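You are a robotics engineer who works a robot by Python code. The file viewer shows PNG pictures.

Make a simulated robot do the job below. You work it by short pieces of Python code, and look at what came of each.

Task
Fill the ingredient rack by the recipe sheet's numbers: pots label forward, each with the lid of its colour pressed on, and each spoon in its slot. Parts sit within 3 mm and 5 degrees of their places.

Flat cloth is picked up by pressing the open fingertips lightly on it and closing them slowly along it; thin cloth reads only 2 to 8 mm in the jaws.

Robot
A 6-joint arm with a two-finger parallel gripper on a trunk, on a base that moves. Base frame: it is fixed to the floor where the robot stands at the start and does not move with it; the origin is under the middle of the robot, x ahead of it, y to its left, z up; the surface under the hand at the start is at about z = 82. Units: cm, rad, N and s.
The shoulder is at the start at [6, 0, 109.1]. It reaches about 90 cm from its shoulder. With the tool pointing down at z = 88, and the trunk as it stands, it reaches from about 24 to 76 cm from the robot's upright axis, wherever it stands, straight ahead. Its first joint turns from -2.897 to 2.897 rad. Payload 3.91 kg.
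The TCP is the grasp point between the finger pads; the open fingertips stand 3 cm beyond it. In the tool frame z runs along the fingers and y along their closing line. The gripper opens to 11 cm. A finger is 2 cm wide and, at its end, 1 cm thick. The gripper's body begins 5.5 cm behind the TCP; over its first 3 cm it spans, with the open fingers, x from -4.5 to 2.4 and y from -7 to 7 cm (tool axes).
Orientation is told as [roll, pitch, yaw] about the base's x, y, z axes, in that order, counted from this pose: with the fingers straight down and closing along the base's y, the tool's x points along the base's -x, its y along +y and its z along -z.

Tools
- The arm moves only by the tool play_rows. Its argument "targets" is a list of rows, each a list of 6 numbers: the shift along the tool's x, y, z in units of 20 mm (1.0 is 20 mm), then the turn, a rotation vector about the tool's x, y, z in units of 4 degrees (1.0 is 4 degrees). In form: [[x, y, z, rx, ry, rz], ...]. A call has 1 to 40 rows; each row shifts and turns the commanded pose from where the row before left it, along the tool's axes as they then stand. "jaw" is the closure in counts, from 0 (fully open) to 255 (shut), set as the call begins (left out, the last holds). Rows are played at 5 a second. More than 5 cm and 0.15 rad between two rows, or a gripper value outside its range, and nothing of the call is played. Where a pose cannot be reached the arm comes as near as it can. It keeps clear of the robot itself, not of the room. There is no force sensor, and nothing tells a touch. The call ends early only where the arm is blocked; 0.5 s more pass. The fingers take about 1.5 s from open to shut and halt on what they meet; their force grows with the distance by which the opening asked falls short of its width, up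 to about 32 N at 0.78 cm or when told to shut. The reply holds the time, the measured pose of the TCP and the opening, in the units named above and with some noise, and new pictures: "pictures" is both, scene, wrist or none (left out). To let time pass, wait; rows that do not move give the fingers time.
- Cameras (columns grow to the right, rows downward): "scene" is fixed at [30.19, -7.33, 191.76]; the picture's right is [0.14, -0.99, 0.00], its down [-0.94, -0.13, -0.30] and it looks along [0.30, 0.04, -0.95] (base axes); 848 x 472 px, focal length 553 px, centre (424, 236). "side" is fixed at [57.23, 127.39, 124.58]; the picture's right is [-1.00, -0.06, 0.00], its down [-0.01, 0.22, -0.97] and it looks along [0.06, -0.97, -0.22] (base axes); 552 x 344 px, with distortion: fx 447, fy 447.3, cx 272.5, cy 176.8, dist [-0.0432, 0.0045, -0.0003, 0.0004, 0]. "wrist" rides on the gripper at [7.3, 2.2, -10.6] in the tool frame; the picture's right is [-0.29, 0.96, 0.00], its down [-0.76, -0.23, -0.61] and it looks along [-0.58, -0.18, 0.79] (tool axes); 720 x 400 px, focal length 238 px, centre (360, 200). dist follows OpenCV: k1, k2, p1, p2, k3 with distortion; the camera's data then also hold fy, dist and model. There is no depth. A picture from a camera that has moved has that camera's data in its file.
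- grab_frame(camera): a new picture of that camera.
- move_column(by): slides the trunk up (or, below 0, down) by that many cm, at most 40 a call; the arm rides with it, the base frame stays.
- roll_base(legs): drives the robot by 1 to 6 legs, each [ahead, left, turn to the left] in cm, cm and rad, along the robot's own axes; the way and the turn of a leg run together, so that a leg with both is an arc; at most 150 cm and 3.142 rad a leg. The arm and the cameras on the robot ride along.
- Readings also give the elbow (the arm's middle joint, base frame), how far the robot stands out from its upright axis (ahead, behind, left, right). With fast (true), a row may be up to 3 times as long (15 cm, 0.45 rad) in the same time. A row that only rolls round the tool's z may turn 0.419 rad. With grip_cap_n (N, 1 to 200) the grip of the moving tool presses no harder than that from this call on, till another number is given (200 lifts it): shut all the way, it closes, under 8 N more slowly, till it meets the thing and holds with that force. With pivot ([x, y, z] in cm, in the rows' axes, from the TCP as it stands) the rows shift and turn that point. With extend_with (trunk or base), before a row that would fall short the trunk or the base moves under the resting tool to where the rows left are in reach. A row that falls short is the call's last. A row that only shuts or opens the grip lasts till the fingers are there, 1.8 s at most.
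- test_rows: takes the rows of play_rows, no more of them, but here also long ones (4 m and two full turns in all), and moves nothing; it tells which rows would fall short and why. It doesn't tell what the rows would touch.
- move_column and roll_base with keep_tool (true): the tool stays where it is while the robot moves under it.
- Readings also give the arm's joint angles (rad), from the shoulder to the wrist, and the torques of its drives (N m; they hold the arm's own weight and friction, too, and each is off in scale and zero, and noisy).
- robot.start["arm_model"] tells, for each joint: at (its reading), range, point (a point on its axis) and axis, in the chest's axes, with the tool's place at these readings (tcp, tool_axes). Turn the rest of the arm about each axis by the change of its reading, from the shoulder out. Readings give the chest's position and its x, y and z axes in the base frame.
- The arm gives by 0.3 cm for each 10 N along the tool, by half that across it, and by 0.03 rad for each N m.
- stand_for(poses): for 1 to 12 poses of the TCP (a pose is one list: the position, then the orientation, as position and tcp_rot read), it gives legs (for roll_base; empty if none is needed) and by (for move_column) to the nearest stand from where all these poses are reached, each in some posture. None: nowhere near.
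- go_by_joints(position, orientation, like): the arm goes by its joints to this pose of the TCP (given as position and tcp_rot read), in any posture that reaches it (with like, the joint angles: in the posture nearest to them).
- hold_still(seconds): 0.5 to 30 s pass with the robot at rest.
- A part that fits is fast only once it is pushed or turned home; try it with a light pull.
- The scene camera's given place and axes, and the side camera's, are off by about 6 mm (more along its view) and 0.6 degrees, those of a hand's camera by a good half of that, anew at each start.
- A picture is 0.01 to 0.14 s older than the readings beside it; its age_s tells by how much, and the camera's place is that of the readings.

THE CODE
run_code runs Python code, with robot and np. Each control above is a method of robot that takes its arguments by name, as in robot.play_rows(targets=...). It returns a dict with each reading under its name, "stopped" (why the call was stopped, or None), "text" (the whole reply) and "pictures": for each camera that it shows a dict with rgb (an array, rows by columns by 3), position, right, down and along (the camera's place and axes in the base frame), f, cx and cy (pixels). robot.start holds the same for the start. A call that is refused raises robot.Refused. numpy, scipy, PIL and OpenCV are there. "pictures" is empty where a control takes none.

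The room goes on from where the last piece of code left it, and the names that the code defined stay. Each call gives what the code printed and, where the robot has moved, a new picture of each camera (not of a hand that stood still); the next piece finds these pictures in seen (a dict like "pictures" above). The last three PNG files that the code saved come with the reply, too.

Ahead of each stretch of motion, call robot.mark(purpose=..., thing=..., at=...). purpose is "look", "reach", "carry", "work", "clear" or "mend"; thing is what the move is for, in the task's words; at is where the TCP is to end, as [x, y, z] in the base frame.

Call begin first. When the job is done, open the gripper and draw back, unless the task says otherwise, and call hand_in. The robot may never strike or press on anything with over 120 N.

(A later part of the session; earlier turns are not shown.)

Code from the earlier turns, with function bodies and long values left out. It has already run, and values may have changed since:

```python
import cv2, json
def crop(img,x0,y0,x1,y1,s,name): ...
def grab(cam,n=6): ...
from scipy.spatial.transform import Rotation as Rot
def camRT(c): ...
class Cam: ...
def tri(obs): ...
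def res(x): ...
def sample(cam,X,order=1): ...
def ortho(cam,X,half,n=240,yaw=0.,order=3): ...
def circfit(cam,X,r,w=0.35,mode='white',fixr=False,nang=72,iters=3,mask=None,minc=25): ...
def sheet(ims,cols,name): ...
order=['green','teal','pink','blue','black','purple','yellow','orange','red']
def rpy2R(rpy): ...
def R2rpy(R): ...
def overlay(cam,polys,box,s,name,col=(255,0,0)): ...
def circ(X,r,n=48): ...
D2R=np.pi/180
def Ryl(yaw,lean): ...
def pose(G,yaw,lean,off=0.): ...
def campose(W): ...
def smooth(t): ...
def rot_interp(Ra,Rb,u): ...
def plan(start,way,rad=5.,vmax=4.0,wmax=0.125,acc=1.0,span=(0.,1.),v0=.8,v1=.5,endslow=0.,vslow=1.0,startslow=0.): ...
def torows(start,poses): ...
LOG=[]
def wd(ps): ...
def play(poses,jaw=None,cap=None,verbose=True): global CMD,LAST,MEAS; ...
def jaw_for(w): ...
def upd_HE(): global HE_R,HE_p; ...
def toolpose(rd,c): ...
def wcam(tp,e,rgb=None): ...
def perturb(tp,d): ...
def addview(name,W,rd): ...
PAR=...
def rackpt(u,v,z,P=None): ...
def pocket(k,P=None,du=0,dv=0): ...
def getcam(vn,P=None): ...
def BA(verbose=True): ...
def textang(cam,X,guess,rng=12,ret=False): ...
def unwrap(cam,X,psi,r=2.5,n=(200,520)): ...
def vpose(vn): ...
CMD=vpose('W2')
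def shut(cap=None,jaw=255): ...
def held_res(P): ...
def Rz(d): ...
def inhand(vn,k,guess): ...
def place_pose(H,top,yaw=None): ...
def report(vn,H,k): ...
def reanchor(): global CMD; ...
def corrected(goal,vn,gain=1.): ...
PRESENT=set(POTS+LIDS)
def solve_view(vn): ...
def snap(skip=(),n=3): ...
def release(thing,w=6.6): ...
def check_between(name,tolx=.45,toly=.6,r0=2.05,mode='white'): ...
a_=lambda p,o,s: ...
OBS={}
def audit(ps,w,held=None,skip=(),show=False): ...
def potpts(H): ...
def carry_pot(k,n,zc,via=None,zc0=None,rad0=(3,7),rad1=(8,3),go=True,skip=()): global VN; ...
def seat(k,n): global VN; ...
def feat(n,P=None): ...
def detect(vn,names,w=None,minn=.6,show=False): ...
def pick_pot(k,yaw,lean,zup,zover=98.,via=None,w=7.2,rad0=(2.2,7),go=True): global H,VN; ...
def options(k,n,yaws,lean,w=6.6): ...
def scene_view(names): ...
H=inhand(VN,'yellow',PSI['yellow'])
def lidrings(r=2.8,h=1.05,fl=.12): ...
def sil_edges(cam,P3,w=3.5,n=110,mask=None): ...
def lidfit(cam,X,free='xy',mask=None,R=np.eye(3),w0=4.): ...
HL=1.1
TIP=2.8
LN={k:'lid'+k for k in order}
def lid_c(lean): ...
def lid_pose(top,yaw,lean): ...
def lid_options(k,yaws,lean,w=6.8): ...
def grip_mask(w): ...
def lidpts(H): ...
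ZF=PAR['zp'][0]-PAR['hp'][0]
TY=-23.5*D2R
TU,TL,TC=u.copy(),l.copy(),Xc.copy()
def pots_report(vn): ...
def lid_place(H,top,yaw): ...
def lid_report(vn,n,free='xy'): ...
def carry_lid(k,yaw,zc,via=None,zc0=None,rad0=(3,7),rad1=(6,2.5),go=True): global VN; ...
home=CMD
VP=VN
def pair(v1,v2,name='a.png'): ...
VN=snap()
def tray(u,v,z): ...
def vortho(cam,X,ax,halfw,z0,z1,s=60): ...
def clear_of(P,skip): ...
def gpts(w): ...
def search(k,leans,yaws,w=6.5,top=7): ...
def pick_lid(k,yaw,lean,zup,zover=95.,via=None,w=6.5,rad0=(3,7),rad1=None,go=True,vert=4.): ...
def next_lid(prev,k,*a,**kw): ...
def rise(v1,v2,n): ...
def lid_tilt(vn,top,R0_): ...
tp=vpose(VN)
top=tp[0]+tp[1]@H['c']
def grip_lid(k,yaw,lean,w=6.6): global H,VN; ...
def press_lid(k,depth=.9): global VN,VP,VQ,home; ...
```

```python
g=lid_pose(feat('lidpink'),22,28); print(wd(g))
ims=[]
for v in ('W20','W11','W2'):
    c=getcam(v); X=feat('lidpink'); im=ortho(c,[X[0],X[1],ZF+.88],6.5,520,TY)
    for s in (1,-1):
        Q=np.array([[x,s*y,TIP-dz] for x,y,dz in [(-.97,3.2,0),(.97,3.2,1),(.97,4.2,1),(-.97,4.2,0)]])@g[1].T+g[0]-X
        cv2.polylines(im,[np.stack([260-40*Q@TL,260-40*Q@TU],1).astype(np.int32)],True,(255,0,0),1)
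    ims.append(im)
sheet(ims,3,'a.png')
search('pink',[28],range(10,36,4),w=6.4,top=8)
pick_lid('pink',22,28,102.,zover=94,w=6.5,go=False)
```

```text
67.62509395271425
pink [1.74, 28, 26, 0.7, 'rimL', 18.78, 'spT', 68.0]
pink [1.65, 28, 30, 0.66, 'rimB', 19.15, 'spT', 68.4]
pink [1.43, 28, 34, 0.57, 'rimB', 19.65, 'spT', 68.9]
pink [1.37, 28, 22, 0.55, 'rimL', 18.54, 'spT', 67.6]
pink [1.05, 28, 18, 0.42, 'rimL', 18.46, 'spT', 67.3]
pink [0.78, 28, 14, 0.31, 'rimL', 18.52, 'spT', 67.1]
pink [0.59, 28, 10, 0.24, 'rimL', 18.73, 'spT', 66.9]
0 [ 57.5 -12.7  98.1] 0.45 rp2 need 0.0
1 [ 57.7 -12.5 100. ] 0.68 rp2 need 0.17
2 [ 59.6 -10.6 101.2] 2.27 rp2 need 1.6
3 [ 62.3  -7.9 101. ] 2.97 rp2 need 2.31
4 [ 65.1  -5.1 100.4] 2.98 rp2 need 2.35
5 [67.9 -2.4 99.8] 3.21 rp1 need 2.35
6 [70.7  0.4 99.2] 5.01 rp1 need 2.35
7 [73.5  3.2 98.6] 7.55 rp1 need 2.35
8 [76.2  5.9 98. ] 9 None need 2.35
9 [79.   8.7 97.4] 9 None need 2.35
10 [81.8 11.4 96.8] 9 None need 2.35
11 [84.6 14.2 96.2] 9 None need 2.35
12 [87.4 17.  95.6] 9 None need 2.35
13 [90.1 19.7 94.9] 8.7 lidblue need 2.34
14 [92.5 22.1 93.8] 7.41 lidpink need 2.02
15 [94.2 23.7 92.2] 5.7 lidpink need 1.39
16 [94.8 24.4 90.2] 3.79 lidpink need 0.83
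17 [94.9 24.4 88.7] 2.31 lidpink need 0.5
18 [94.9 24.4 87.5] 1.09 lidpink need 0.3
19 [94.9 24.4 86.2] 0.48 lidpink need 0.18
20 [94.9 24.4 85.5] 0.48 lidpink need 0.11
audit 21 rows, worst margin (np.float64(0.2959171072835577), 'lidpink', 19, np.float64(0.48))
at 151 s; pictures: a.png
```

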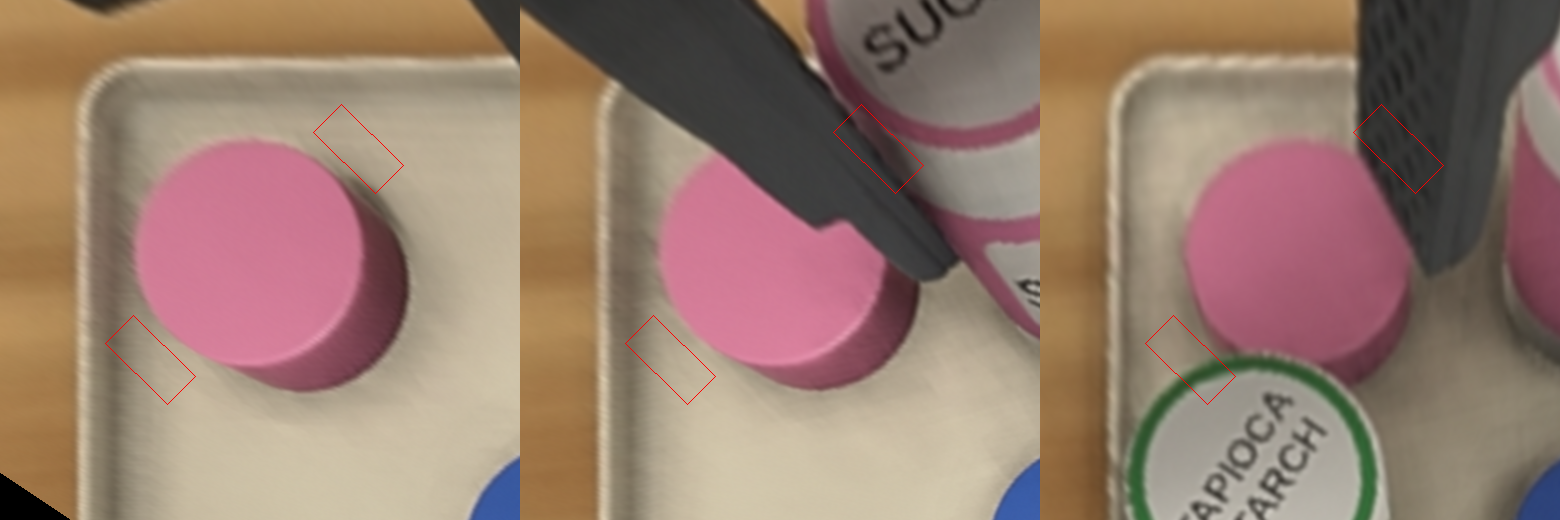

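```python
next_lid('teal','pink',26,29,102.,zover=95.5,vert=5.5)
tp=vpose(VN); top=tp[0]+tp[1]@H['c']; print(top,feat('lidpink')); lid_tilt(VN,top,tp[1]@H['R'])
carry_lid('pink',-45,99,zc0=92,via=[[68,-10,98.5]],rad0=(5,7),rad1=(6,2),go=False)
```

```text
0 [ 57.5 -12.7  98. ] 0.45 rp2 need 0.0
1 [ 57.7 -12.5  99.9] 0.64 rp2 need 0.12
2 [ 59.4 -10.8 101.2] 2.18 rp2 need 1.44
3 [ 62.   -8.2 101.2] 3.16 rp2 need 2.21
4 [ 64.7  -5.6 100.8] 3.15 rp2 need 2.29
5 [ 67.4  -2.9 100.3] 3.43 rp1 need 2.29
6 [70.1 -0.2 99.8] 4.81 rp1 need 2.29
7 [72.8  2.5 99.3] 7.21 rp1 need 2.29
8 [75.5  5.2 98.9] 9 None need 2.29
9 [78.2  7.8 98.4] 9 None need 2.29
10 [80.9 10.5 97.9] 9 None need 2.29
11 [83.6 13.2 97.5] 9 None need 2.29
12 [86.3 15.9 97. ] 9 None need 2.29
13 [89.1 18.6 96.5] 9 None need 2.29
14 [91.7 21.2 95.7] 9 None need 2.22
15 [93.8 23.2 94.2] 7.72 lidpink need 1.75
16 [94.8 24.3 92. ] 5.56 lidpink need 1.05
17 [94.9 24.3 90. ] 3.57 lidpink need 0.63
18 [94.9 24.3 88.6] 2.19 lidpink need 0.38
19 [94.9 24.3 87.4] 1.01 lidpink need 0.23
20 [94.9 24.3 86.2] 0.47 lidpink need 0.14
21 [94.9 24.3 85.5] 0.47 lidpink need 0.08
audit 22 rows, worst margin (np.float64(0.336068557781599), 'lidpink', 20, np.float64(0.47))
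t 151.4 rows 1 stop None cmd [ 57.509 -12.654  97.003] meas-cmd [ 0.032 -0.004  0.038] rot(deg) [ 0.2  -0.11 -0.1 ] read-meas [-0.011  0.088 -0.011] w 6.46 chest [12.91, 27.35, 109.18]
audit 22 rows, worst margin (np.float64(0.336068557781599), 'lidpink', 20, np.float64(0.47))
t 156.2 rows 22 stop None cmd [94.879 24.339 85.507] meas-cmd [0.165 0.146 0.023] rot(deg) [ 0.   -0.02  0.16] read-meas [-0.144  0.016 -0.02 ] w 6.46 chest [13.0, 27.47, 108.99]
before closing [ 0.016 -0.032  0.006] 0.57
t 157.3 rows 1 stop None cmd [94.881 24.347 85.509] meas-cmd [0.155 0.111 0.021] rot(deg) [-0.02 -0.02  0.13] read-meas [-0.145  0.012 -0.02 ] w 5.53 chest [13.0, 27.45, 108.99]
W46 features [] rms None d [0. 0. 0.]
lid in hand [0.186 0.011 2.118] nominal [0.167 0.    2.194] 0.51 0.31 [-0.137 -0.034  0.139] 0.25
[95.733 24.854 83.577] [95.704 24.741 83.507]
(-6.0, 0.48, 0.34, [-0.18, 0.03, 2.95])
(-4.5, 0.52, 0.32, [-0.07, 0.02, 2.71])
(-3.0, 0.6, 0.32, [0.05, -0.0, 2.41])
(-1.5, 0.7, 0.28, [0.14, 0.0, 2.19])
(0.0, 0.7, 0.25, [0.21, 0.03, 2.02])
(1.5, 0.59, 0.28, [0.33, 0.12, 1.74])
(3.0, 0.54, 0.33, [0.45, 0.21, 1.43])
(4.5, 0.42, 0.35, [0.57, 0.26, 1.13])
(6.0, 0.39, 0.27, [0.18, -0.07, 2.63])
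0 [94.9 24.3 86.5] 1.06 rimL need 0.0
1 [94.9 24.3 88.5] 1.71 rimL need 0.0
2 [94.6 24.  91.3] 3.29 rimL need 0.3
3 [92.9 21.9 93.9] 6.01 rimB need 1.6
4 [90.6 18.9 95. ] 7.88 lidblue need 2.23
5 [88.3 15.9 95.5] 8.57 lidblue need 2.31
6 [85.9 12.9 96.1] 9 None need 2.31
7 [83.5  9.8 96.7] 9 None need 2.31
8 [81.1  6.8 97.3] 9 None need 2.31
9 [78.8  3.8 97.8] 9 None need 2.31
10 [76.4  0.7 98.4] 9 None need 2.31
11 [74.  -2.3 99. ] 9 None need 2.31
12 [71.7 -5.3 99.6] 8.07 rp1 need 2.31
13 [ 69.2  -8.3 100. ] 6.25 rp1 need 2.32
14 [ 66.5 -11.1 100.4] 4.4 rp2 need 2.32
15 [ 63.8 -13.9 100.6] 2.69 rp2 need 2.32
16 [ 61.3 -16.2 100.7] 2.58 rp2 need 2.03
17 [ 59.3 -18.  100.7] 2.64 rp2 need 1.64
18 [ 57.8 -19.4 100.5] 2.59 rp2 need 1.23
19 [ 56.9 -20.3 100. ] 2.11 rp3 need 0.77
20 [ 56.5 -20.7  99.2] 1.35 rp3 need 0.46
21 [ 56.5 -20.7  98.5] 0.72 rp3 need 0.28
audit 22 rows, worst margin (np.float64(0.375621724651535), 'rp2', 15, np.float64(2.69))
at 157 s; pictures: scene, wrist, side
```

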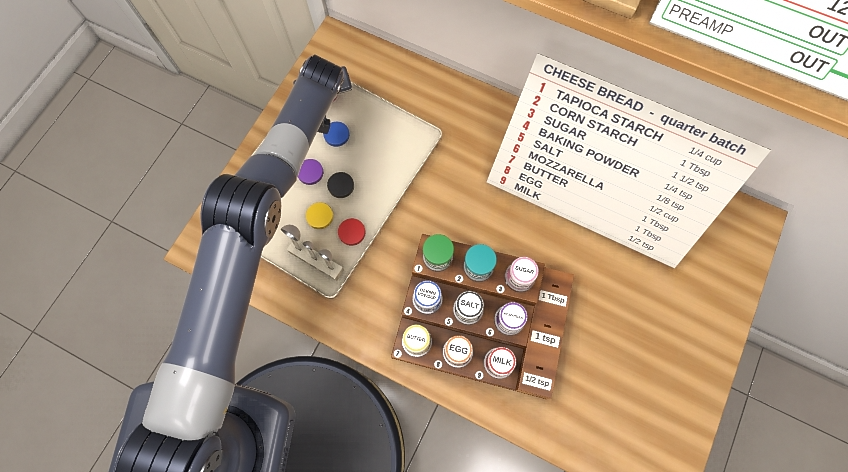

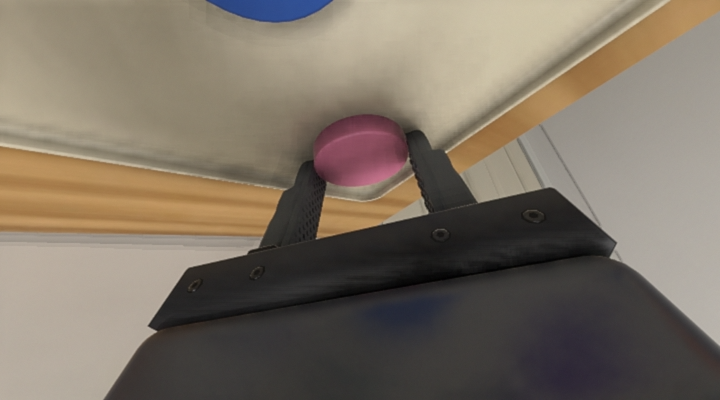

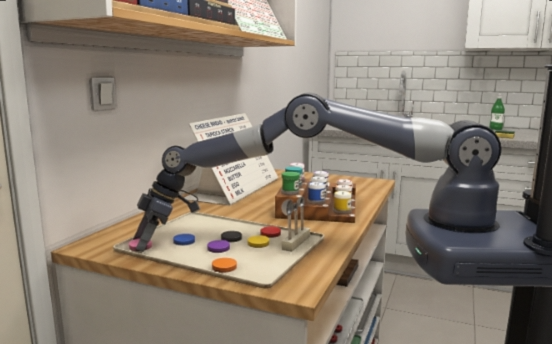

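```python
carry_lid('pink',30,99,zc0=92,via=[[68,-10,98.5]],rad0=(5,7),rad1=(6,2))
press_lid('pink')
```

```text
audit 22 rows, worst margin (np.float64(0.2943953973810931), 'rp2', 15, np.float64(2.64))
t 162.7 rows 22 stop None cmd [ 56.349 -21.715  98.493] meas-cmd [0.098 0.019 0.096] rot(deg) [ 0.01  0.02 -0.3 ] read-meas [-0.057  0.116  0.051] w 5.53 chest [12.97, 27.18, 109.07]
W47 features ['sm1', 'sm2', 'sm3', 'rp4', 'rp5'] rms 0.1 d [-0.045 -0.028 -0.069]
lid top - pot top [0.03 0.05 1.8 ] slip(tool) (array([ 0.02,  0.01, -0.01]), np.float64(0.53), 0.37) axis [-0. -0.  1.] true-cmd [0.02 0.04 0.04] torq [-1.41, -24.41, 0.73, -7.71, 0.64, 0.31, -0.11]
lid top - pot top [0.03 0.05 1.8 ] slip(tool) (array([ 0.02,  0.01, -0.01]), np.float64(0.53), 0.37) axis [-0. -0.  1.] true-cmd [0.02 0.04 0.04] torq [-1.41, -24.41, 0.73, -7.71, 0.64, 0.31, -0.11]
t 164.2 rows 7 stop None cmd [ 56.334 -21.743  96.015] meas-cmd [-0.013  0.063  0.989] rot(deg) [ 0.1  -0.4   0.12] read-meas [-0.061  0.07  -0.084] w 5.53 chest [12.85, 27.38, 109.03]
W48 features ['sm1', 'sm2', 'sm3', 'rp4', 'rp5'] rms 0.11 d [ 0.053 -0.052  0.   ]
lid top - pot top [0.   0.02 0.22] slip(tool) (array([ 0.  ,  0.02, -0.  ]), np.float64(0.62), 0.35) axis [-0.006 -0.     1.   ] true-cmd [0.01 0.05 0.95] torq [-0.41, -12.61, 0.71, -2.98, -1.28, -0.61, -0.22]
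t 165.4 rows 3 stop None cmd [ 56.334 -21.743  97.395] meas-cmd [ 0.035 -0.031 -0.16 ] rot(deg) [ 0.08 -0.11  0.16] read-meas [-0.039  0.125  0.165] w 5.53 chest [12.9, 27.25, 109.02]
W49 features ['sm1', 'sm2', 'sm3', 'rp4', 'rp5'] rms 0.13 d [-0.003  0.025 -0.008]
lid top - pot top [-0.    0.03  0.57] slip(tool) (array([-0.02,  0.03,  0.01]), np.float64(0.47), 0.35) axis [-0.001 -0.001  1.   ] true-cmd [ 0.01  0.06 -0.09] torq [-0.8, -25.11, 0.78, -7.31, 0.83, 0.18, -0.17]
hand rose 0.35 pot followed by fraction 1.0 misfit stay/follow 735 49
t 166.0 rows 2 stop None cmd [ 56.334 -21.743  96.865] meas-cmd [ 0.118 -0.     0.183] rot(deg) [ 0.05 -0.18  0.08] read-meas [-0.092 -0.027 -0.038] w 5.53 chest [12.88, 27.26, 109.04]
W50 features ['sm1', 'sm2', 'sm3', 'rp4', 'rp5'] rms 0.13 d [-0.046  0.063 -0.014]
lid top - pot top [0.01 0.02 0.27] slip(tool) (array([-0.01,  0.02,  0.  ]), np.float64(0.56), 0.34) axis [-0.002 -0.     1.   ] true-cmd [0.03 0.05 0.15] torq [-1.36, -21.22, 0.7, -6.6, 0.45, -0.06, -0.19]
at 166 s; pictures: scene, wrist, side, a.png
```

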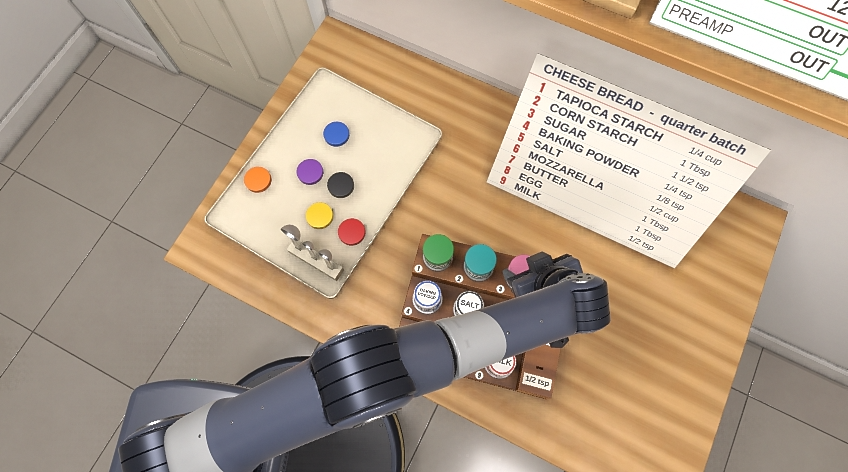

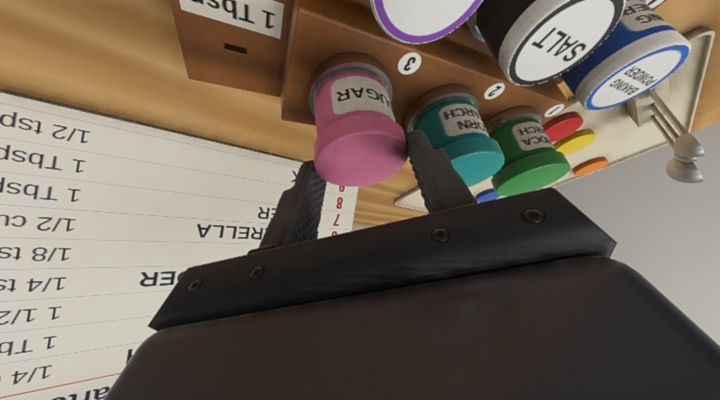

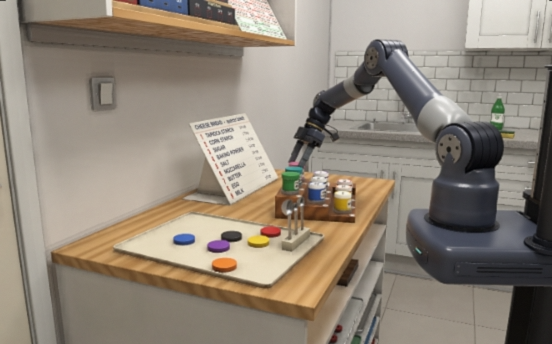

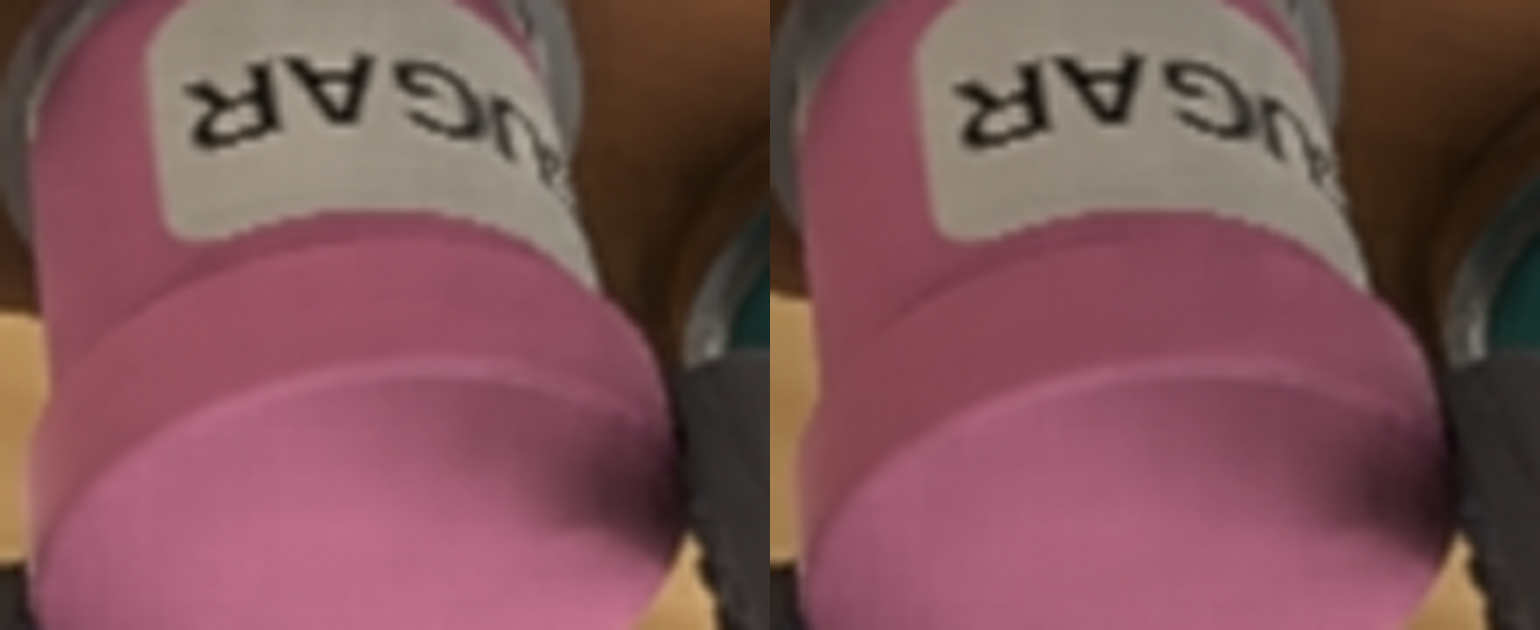

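```python
_audit=audit
def audit(ps,w,held=None,skip=(),show=False): return _audit(ps,w,held,skip,show and VERB)
VERB=False
next_lid('pink','blue',30,9,102.,zover=95.5,vert=5)
VERB=True; carry_lid('blue',30,98.3,zc0=92,via=[[60,4,98.3]],rad0=(5,7),rad1=(6,3.5),go=False); VERB=False
```

```text
audit 21 rows, worst margin (np.float64(0.06526587108680548), 'rp1', 5, np.float64(2.42))
t 166.6 rows 1 stop None cmd [ 56.334 -21.743  96.865] meas-cmd [ 0.209  0.174 -0.072] rot(deg) [ 0.14 -0.07  0.05] read-meas [-0.273 -0.111  0.057] w 6.55 chest [12.9, 27.25, 109.02]
audit 21 rows, worst margin (np.float64(0.06526587108680548), 'rp1', 5, np.float64(2.42))
t 171.8 rows 21 stop None cmd [85.446 20.178 85.518] meas-cmd [0.044 0.022 0.203] rot(deg) [ 0.1  -0.09  0.11] read-meas [-0.06  -0.14   0.009] w 6.55 chest [12.89, 27.38, 109.07]
before closing [-0.062 -0.051  0.22 ] 0.72
t 172.9 rows 1 stop None cmd [85.447 20.177 85.527] meas-cmd [0.    0.128 0.04 ] rot(deg) [-0.01  0.11  0.12] read-meas [ 0.023 -0.235  0.133] w 5.54 chest [12.9, 27.38, 109.07]
W51 features [] rms None d [0. 0. 0.]
lid in hand [-0.054  0.003  2.111] nominal [0.041 0.    2.03 ] 0.71 0.36 [-0.047 -0.025  0.096] 0.14
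0 [85.4 20.2 86.6] 3.78 lidpurple need 0.0
1 [85.4 20.2 88.6] 4.44 lidpurple need 0.0
2 [85.  19.9 91.5] 5.2 lidpurple need 0.29
3 [82.8 18.5 94.2] 6.81 lidpurple need 1.57
4 [79.7 16.5 95.5] 8.37 lidblack need 2.22
5 [76.5 14.5 96.3] 9 None need 2.31
6 [73.2 12.4 97.1] 9 None need 2.31
7 [70.  10.3 97.9] 9 None need 2.31
8 [66.7  8.3 98.7] 8.91 spt need 2.31
9 [63.5  6.1 99.5] 7.28 rp1 need 2.32
10 [ 60.3   3.9 100. ] 4.19 rp1 need 2.34
11 [ 57.3   1.4 100.3] 2.45 rp1 need 2.35
12 [ 54.7  -0.9 100.4] 2.21 rp1 need 2.08
13 [ 52.7  -2.8 100. ] 2.02 rp1 need 1.66
14 [51.3 -4.1 99. ] 1.88 rp1 need 1.11
15 [50.8 -4.6 97.8] 2.03 rp1 need 0.67
16 [50.7 -4.6 96.8] 1.37 rp4 need 0.4
17 [50.7 -4.6 96.1] 0.72 rp4 need 0.24
audit 18 rows, worst margin (np.float64(0.10713166648617323), 'rp1', 11, np.float64(2.45))
at 173 s; pictures: scene, wrist, side
```

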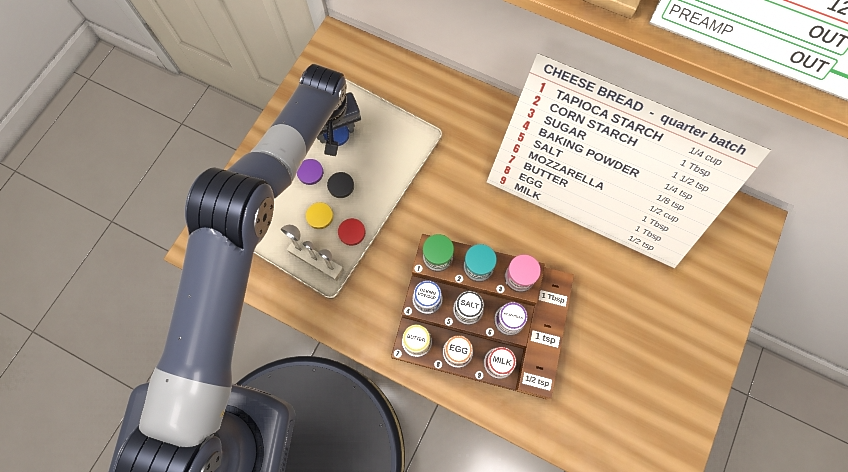

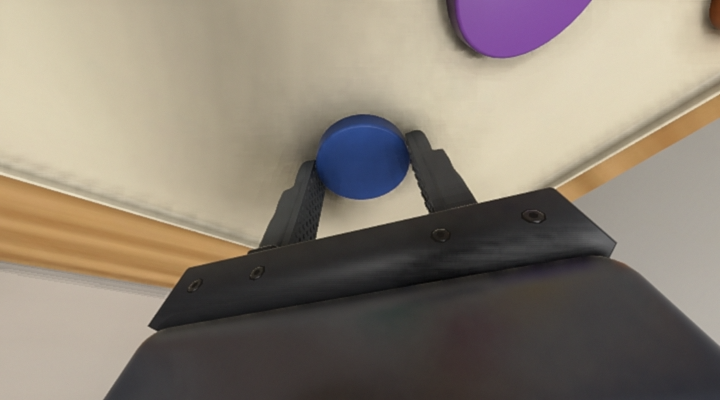

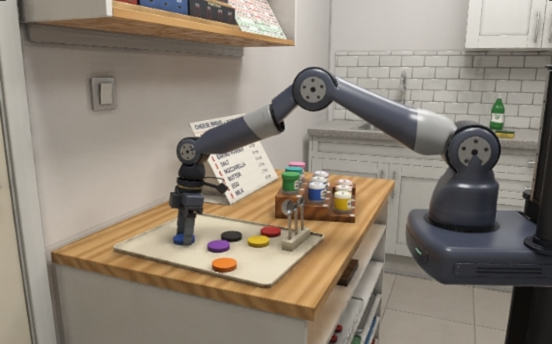

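```python
carry_lid('blue',30,98.6,zc0=92,via=[[59,4.5,98.6]],rad0=(5,7),rad1=(6,3.5))
press_lid('blue')
```

```text
audit 18 rows, worst margin (np.float64(0.4804446496171281), 'rp4', 17, np.float64(0.72))
t 177.0 rows 18 stop None cmd [50.666 -4.635 96.127] meas-cmd [ 0.009 -0.008  0.006] rot(deg) [ 0.1  -0.13 -0.11] read-meas [-0.085 -0.147  0.107] w 5.54 chest [12.89, 27.3, 109.04]
W52 features ['sm2', 'sm3', 'sm4', 'sm5', 'rp5', 'rp6'] rms 0.09 d [-0.007  0.001 -0.019]
lid top - pot top [-0.04 -0.08  1.79] slip(tool) (array([-0.  , -0.01,  0.  ]), np.float64(0.64), 0.32) axis [-0.001 -0.002  1.   ] true-cmd [-0.04 -0.08  0.04] torq [-1.61, -17.79, 0.74, -5.85, 0.3, 0.08, -0.14]
lid top - pot top [-0.04 -0.08  1.79] slip(tool) (array([-0.  , -0.01,  0.  ]), np.float64(0.64), 0.32) axis [-0.001 -0.002  1.   ] true-cmd [-0.04 -0.08  0.04] torq [-1.61, -17.79, 0.74, -5.85, 0.3, 0.08, -0.14]
t 178.7 rows 7 stop None cmd [50.691 -4.585 93.652] meas-cmd [-0.038 -0.067  0.942] rot(deg) [ 0.03 -0.47 -0.15] read-meas [ 0.097 -0.008 -0.024] w 5.54 chest [12.86, 27.38, 109.07]
W53 features ['sm2', 'sm3', 'sm4', 'sm5', 'rp5'] rms 0.11 d [-0.019  0.005 -0.06 ]
lid top - pot top [ 0.03 -0.02  0.15] slip(tool) (array([ 0.01, -0.02, -0.  ]), np.float64(0.65), 0.31) axis [-0.007 -0.     1.   ] true-cmd [-0.01 -0.07  0.87] torq [-1.38, -6.95, 0.74, -1.24, -0.33, -0.54, -0.14]
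t 180.2 rows 3 stop None cmd [50.691 -4.585 95.032] meas-cmd [ 0.073  0.039 -0.115] rot(deg) [ 0.16 -0.2  -0.05] read-meas [ 0.006 -0.103  0.153] w 5.54 chest [12.82, 27.4, 109.14]
W54 features ['sm2', 'sm3', 'sm4', 'sm5', 'rp5'] rms 0.07 d [-0.073 -0.026  0.019]
lid top - pot top [0.03 0.01 0.64] slip(tool) (array([ 0.01, -0.02, -0.  ]), np.float64(0.62), 0.34) axis [-0.003 -0.002  1.   ] true-cmd [ 0.   -0.04 -0.02] torq [-1.44, -17.38, 0.73, -5.93, 0.21, 0.15, -0.13]
hand rose 0.5 pot followed by fraction 1.0 misfit stay/follow 1683 17
t 180.8 rows 2 stop None cmd [50.691 -4.585 94.502] meas-cmd [-0.052  0.01   0.153] rot(deg) [ 0.1  -0.46 -0.12] read-meas [ 0.06   0.006 -0.005] w 5.54 chest [12.82, 27.42, 109.14]
W55 features ['sm2', 'sm3', 'sm4', 'sm5', 'rp5'] rms 0.08 d [-0.011 -0.019 -0.089]
lid top - pot top [0.   0.04 0.19] slip(tool) (array([ 0.01, -0.02, -0.  ]), np.float64(0.65), 0.31) axis [-0.005 -0.001  1.   ] true-cmd [-0.03 -0.01  0.06] torq [-0.47, -15.39, 0.81, -4.58, 0.02, 0.24, -0.18]
at 181 s; pictures: scene, wrist, side, a.png
```

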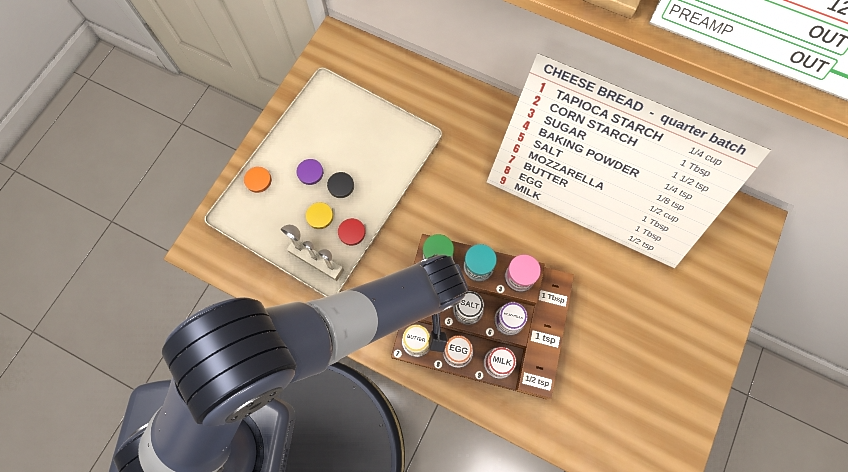

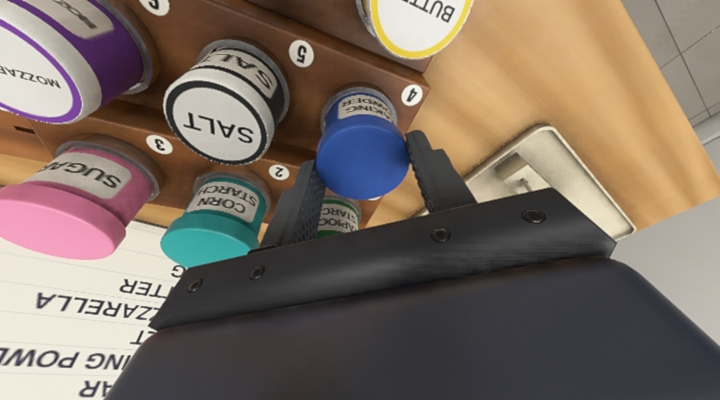

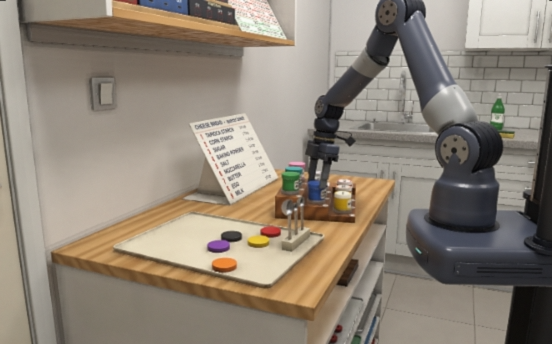

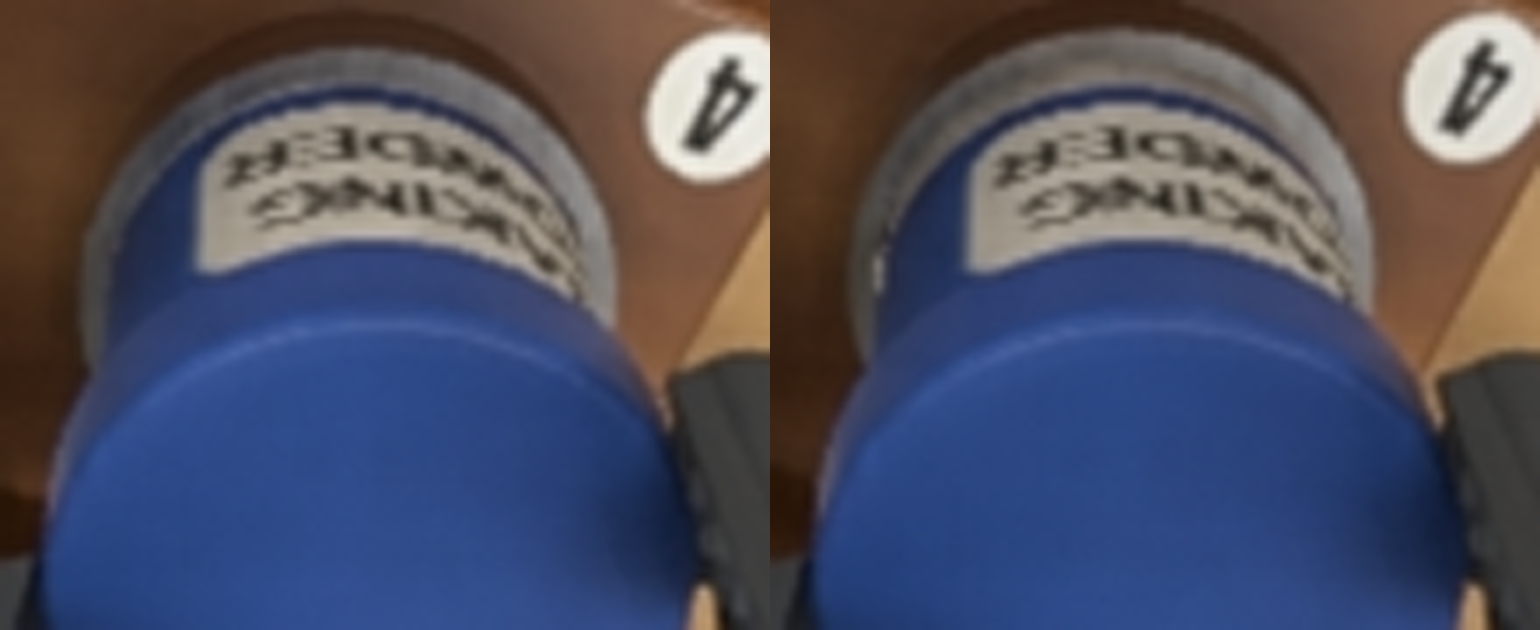

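```python
next_lid('blue','black',30,0,101.,zover=98.5,via=[[60,4,101]],vert=5,rad0=(3.5,7))
print(LAST['gripper_width']); VERB=True; carry_lid('black',30,98.8,zc0=95,via=[[61,1,99]],rad0=(6,6),rad1=(6,3.5),go=False); VERB=False
```

```text
audit 17 rows, worst margin (np.float64(0.3396622280563738), 'lidblack', 15, np.float64(0.45))
t 181.4 rows 1 stop None cmd [50.691 -4.585 94.502] meas-cmd [-0.032 -0.108 -0.096] rot(deg) [ 0.09 -0.34 -0.09] read-meas [-0.099  0.053  0.034] w 6.52 chest [12.81, 27.41, 109.13]
audit 17 rows, worst margin (np.float64(0.3396622280563738), 'lidblack', 15, np.float64(0.45))
t 185.3 rows 17 stop None cmd [73.864 17.226 85.407] meas-cmd [-0.106 -0.013 -0.031] rot(deg) [-0.   -0.03 -0.07] read-meas [-0.018  0.027 -0.016] w 6.54 chest [12.94, 27.49, 109.05]
before closing [-0.061 -0.05  -0.039] 0.86
t 186.2 rows 1 stop None cmd [73.86  17.226 85.405] meas-cmd [-0.099 -0.023 -0.033] rot(deg) [-0.05  0.06 -0.07] read-meas [-0.021  0.027 -0.013] w 5.49 chest [12.93, 27.49, 109.05]
W56 features ['lidorange', 'lidyellow'] rms 0.47 d [0.015 0.006 0.008]
lid in hand [-0.064  0.003  1.876] nominal [0.  0.  1.9] 0.72 0.13 [ 0.008  0.003 -0.019] 0.11
5.49
0 [73.9 17.2 86.4] 1.75 lidpurple need 0.0
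1 [73.9 17.2 88.3] 1.8 lidpurple need 0.0
2 [73.9 17.2 91.2] 3.1 lidpurple need 0.0
3 [73.3 16.6 94.7] 5.92 lidpurple need 0.51
4 [71.6 14.4 97.3] 9 None need 1.66
5 [69.3 11.5 98.3] 9 None need 2.22
6 [67.   8.5 99. ] 8.99 spt need 2.26
7 [64.6  5.6 99.7] 7.13 rp1 need 2.26
8 [ 62.3   2.6 100.3] 3.93 rp1 need 2.28
9 [ 59.9  -0.4 100.7] 2.59 rp1 need 2.29
10 [ 57.4  -3.3 100.8] 2.67 rp1 need 2.3
11 [ 55.   -6.3 100.8] 2.74 rp1 need 2.28
12 [ 52.9  -8.8 100.7] 2.69 rp1 need 1.98
13 [ 51.3 -10.8 100.1] 2.57 rp2 need 1.54
14 [ 50.3 -12.   98.8] 2.33 rp2 need 0.93
15 [ 50.  -12.3  97.6] 2.29 rp5 need 0.56
16 [ 50.  -12.3  96.6] 1.34 rp5 need 0.33
17 [ 50.  -12.3  95.9] 0.72 rp5 need 0.2
audit 18 rows, worst margin (np.float64(0.29224946629517756), 'rp1', 9, np.float64(2.59))
at 186 s; pictures: scene, wrist, side
```

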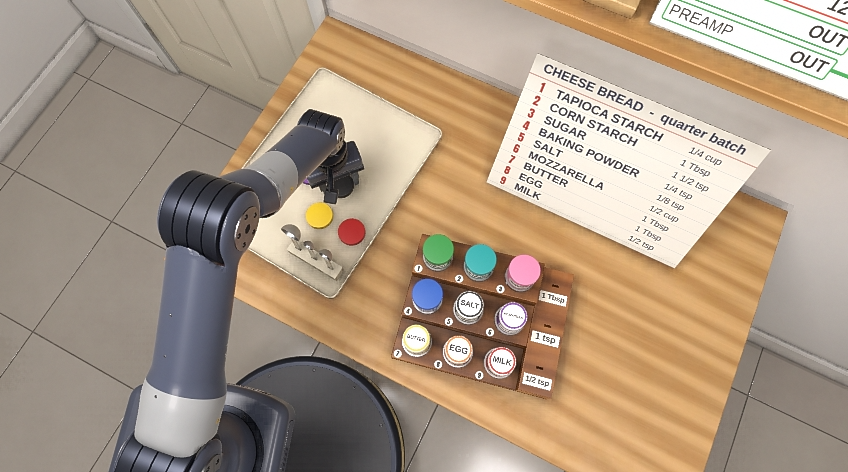

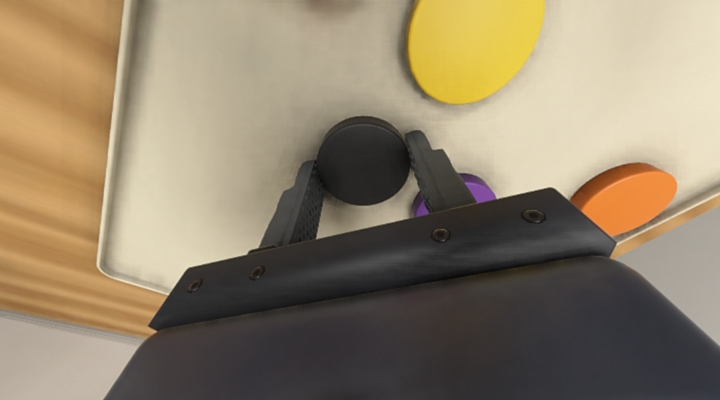

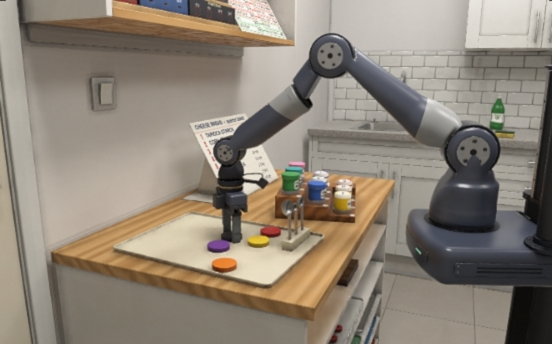

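```python
carry_lid('black',30,98.9,zc0=95,via=[[61,1,99.2]],rad0=(6,6),rad1=(6,3.5))
press_lid('black')
```

```text
audit 18 rows, worst margin (np.float64(0.4548622914442597), 'rp1', 9, np.float64(2.75))
t 190.2 rows 18 stop None cmd [ 50.037 -12.338  95.926] meas-cmd [ 0.127 -0.031 -0.106] rot(deg) [-0.03 -0.1   0.04] read-meas [-0.113 -0.031 -0.069] w 5.49 chest [12.86, 27.24, 109.15]
W57 features ['sm3', 'sm4', 'sm5', 'sm6', 'rp6', 'rp7'] rms 0.09 d [ 0.    -0.001 -0.018]
lid top - pot top [ 0.07 -0.05  1.59] slip(tool) (array([-0.01, -0.  ,  0.  ]), np.float64(0.56), 0.25) axis [-0.001 -0.     1.   ] true-cmd [ 0.07 -0.04 -0.15] torq [-1.21, -20.3, 0.71, -6.49, 0.15, 0.03, -0.13]
lid top - pot top [ 0.07 -0.05  1.59] slip(tool) (array([-0.01, -0.  ,  0.  ]), np.float64(0.56), 0.25) axis [-0.001 -0.     1.   ] true-cmd [ 0.07 -0.04 -0.15] torq [-1.21, -20.3, 0.71, -6.49, 0.15, 0.03, -0.13]
t 191.7 rows 7 stop None cmd [ 49.993 -12.31   93.574] meas-cmd [0.085 0.113 0.761] rot(deg) [-0.14 -0.28  0.05] read-meas [-0.059 -0.143  0.075] w 5.49 chest [12.7, 27.43, 109.06]
W58 features ['sm2', 'sm3', 'sm4', 'sm5', 'sm6', 'rp6', 'rp7'] rms 0.1 d [-0.028 -0.056 -0.003]
lid top - pot top [-0.01  0.01  0.19] slip(tool) (array([-0.01,  0.  ,  0.  ]), np.float64(0.57), 0.24) axis [-0.004  0.002  1.   ] true-cmd [ 0.03 -0.01  0.8 ] torq [-0.71, -10.41, 0.74, -2.32, -0.1, -0.08, -0.12]
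t 192.6 rows 3 stop None cmd [ 49.993 -12.31   94.954] meas-cmd [ 0.035  0.088 -0.003] rot(deg) [-0.14 -0.1  -0.06] read-meas [-0.149 -0.008  0.029] w 5.49 chest [12.96, 27.36, 109.07]
W59 features ['sm3', 'sm4', 'sm5', 'sm6', 'rp6', 'rp7'] rms 0.11 d [ 0.041 -0.06  -0.094]
lid top - pot top [-0.04  0.05  0.7 ] slip(tool) (array([-0.01, -0.  , -0.  ]), np.float64(0.59), 0.19) axis [-0.     0.002  1.   ] true-cmd [ 0.    0.02 -0.08] torq [-1.84, -19.99, 0.79, -6.29, 0.15, 0.29, -0.1]
hand rose 0.51 pot followed by fraction 1.0 misfit stay/follow 1467 48
t 193.3 rows 2 stop None cmd [ 49.993 -12.31   94.424] meas-cmd [ 0.09  -0.012 -0.105] rot(deg) [ 0.03 -0.12 -0.09] read-meas [-0.063  0.132  0.081] w 5.49 chest [12.95, 27.37, 109.09]
W60 features ['sm2', 'sm3', 'sm4', 'sm5', 'sm6', 'rp6', 'rp7'] rms 0.1 d [-0.064 -0.091  0.058]
lid top - pot top [-0.05 -0.01  0.24] slip(tool) (array([-0.01,  0.  ,  0.  ]), np.float64(0.59), 0.24) axis [-0.    -0.001  1.   ] true-cmd [-0.01 -0.04 -0.01] torq [-1.76, -19.58, 0.76, -6.01, 0.19, 0.3, -0.12]
at 193 s; pictures: scene, wrist, side, a.png
```

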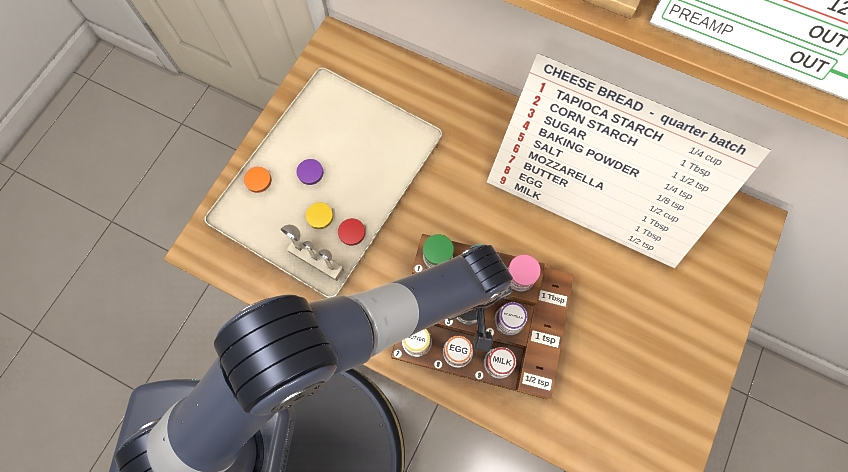

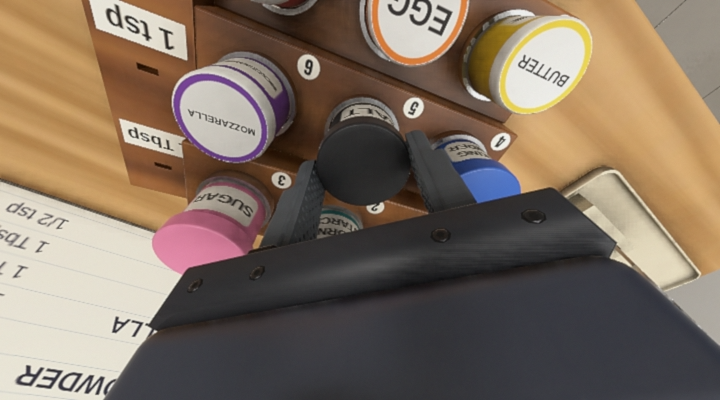

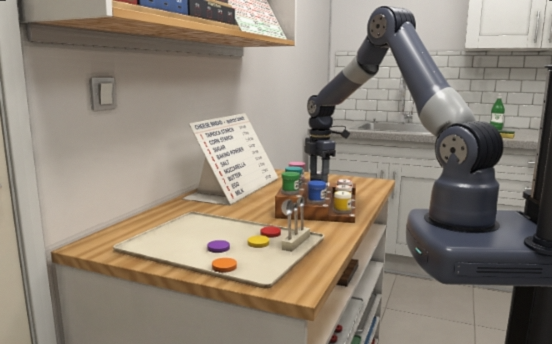

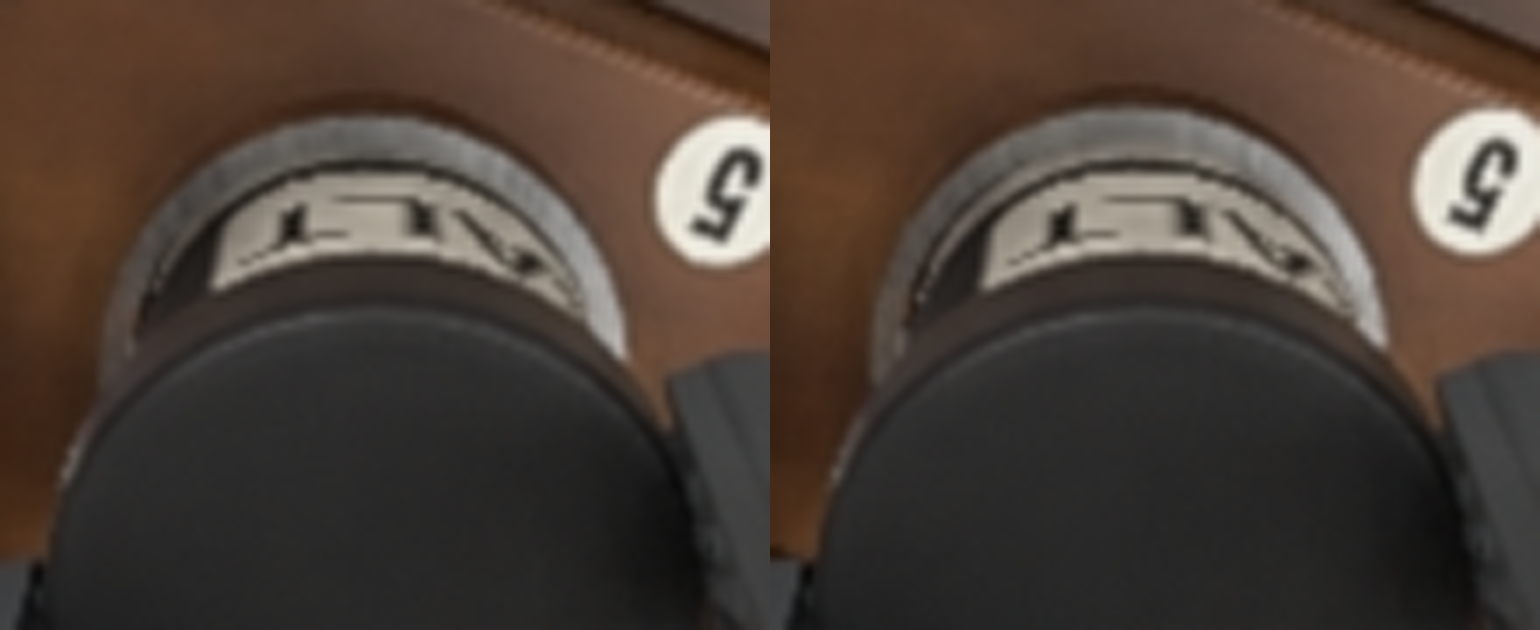

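```python
next_lid('black','purple',30,0,101.5,zover=97.5,via=[[61,3,101.3]],vert=5,rad0=(3.5,7))
print(LAST['gripper_width']); carry_lid('purple',30,98.9,zc0=94,via=[[63,1.5,99.2]],rad0=(6,6),rad1=(6,3.5),go=False)
```

```text
audit 21 rows, worst margin (np.float64(0.34570196020757477), 'lidpurple', 19, np.float64(0.45))
t 193.9 rows 1 stop None cmd [ 49.993 -12.31   94.424] meas-cmd [ 0.072 -0.02  -0.11 ] rot(deg) [ 0.04 -0.08 -0.07] read-meas [-0.065  0.14   0.066] w 6.52 chest [12.96, 27.37, 109.09]
audit 21 rows, worst margin (np.float64(0.34570196020757477), 'lidpurple', 19, np.float64(0.45))
t 198.4 rows 21 stop None cmd [76.011 24.298 85.407] meas-cmd [0.014 0.18  0.038] rot(deg) [-0.15 -0.13  0.03] read-meas [-0.074 -0.078 -0.045] w 6.52 chest [12.97, 27.39, 108.95]
before closing [-0.049 -0.089  0.015] 0.83
t 199.7 rows 1 stop None cmd [76.009 24.302 85.408] meas-cmd [-0.     0.111  0.072] rot(deg) [ 0.04 -0.13  0.19] read-meas [-0.009  0.017 -0.09 ] w 5.55 chest [12.97, 27.39, 108.95]
W61 features ['lidorange'] rms 0.17 d [ 0.016 -0.025 -0.02 ]
lid in hand [0.032 0.    1.872] nominal [0.  0.  1.9] 0.68 0.26 [-0.024 -0.013  0.071] 0.16
5.55
audit 21 rows, worst margin (np.float64(0.49694809361299974), 'rp2', 14, np.float64(2.85))
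at 200 s; pictures: scene, wrist, side
```

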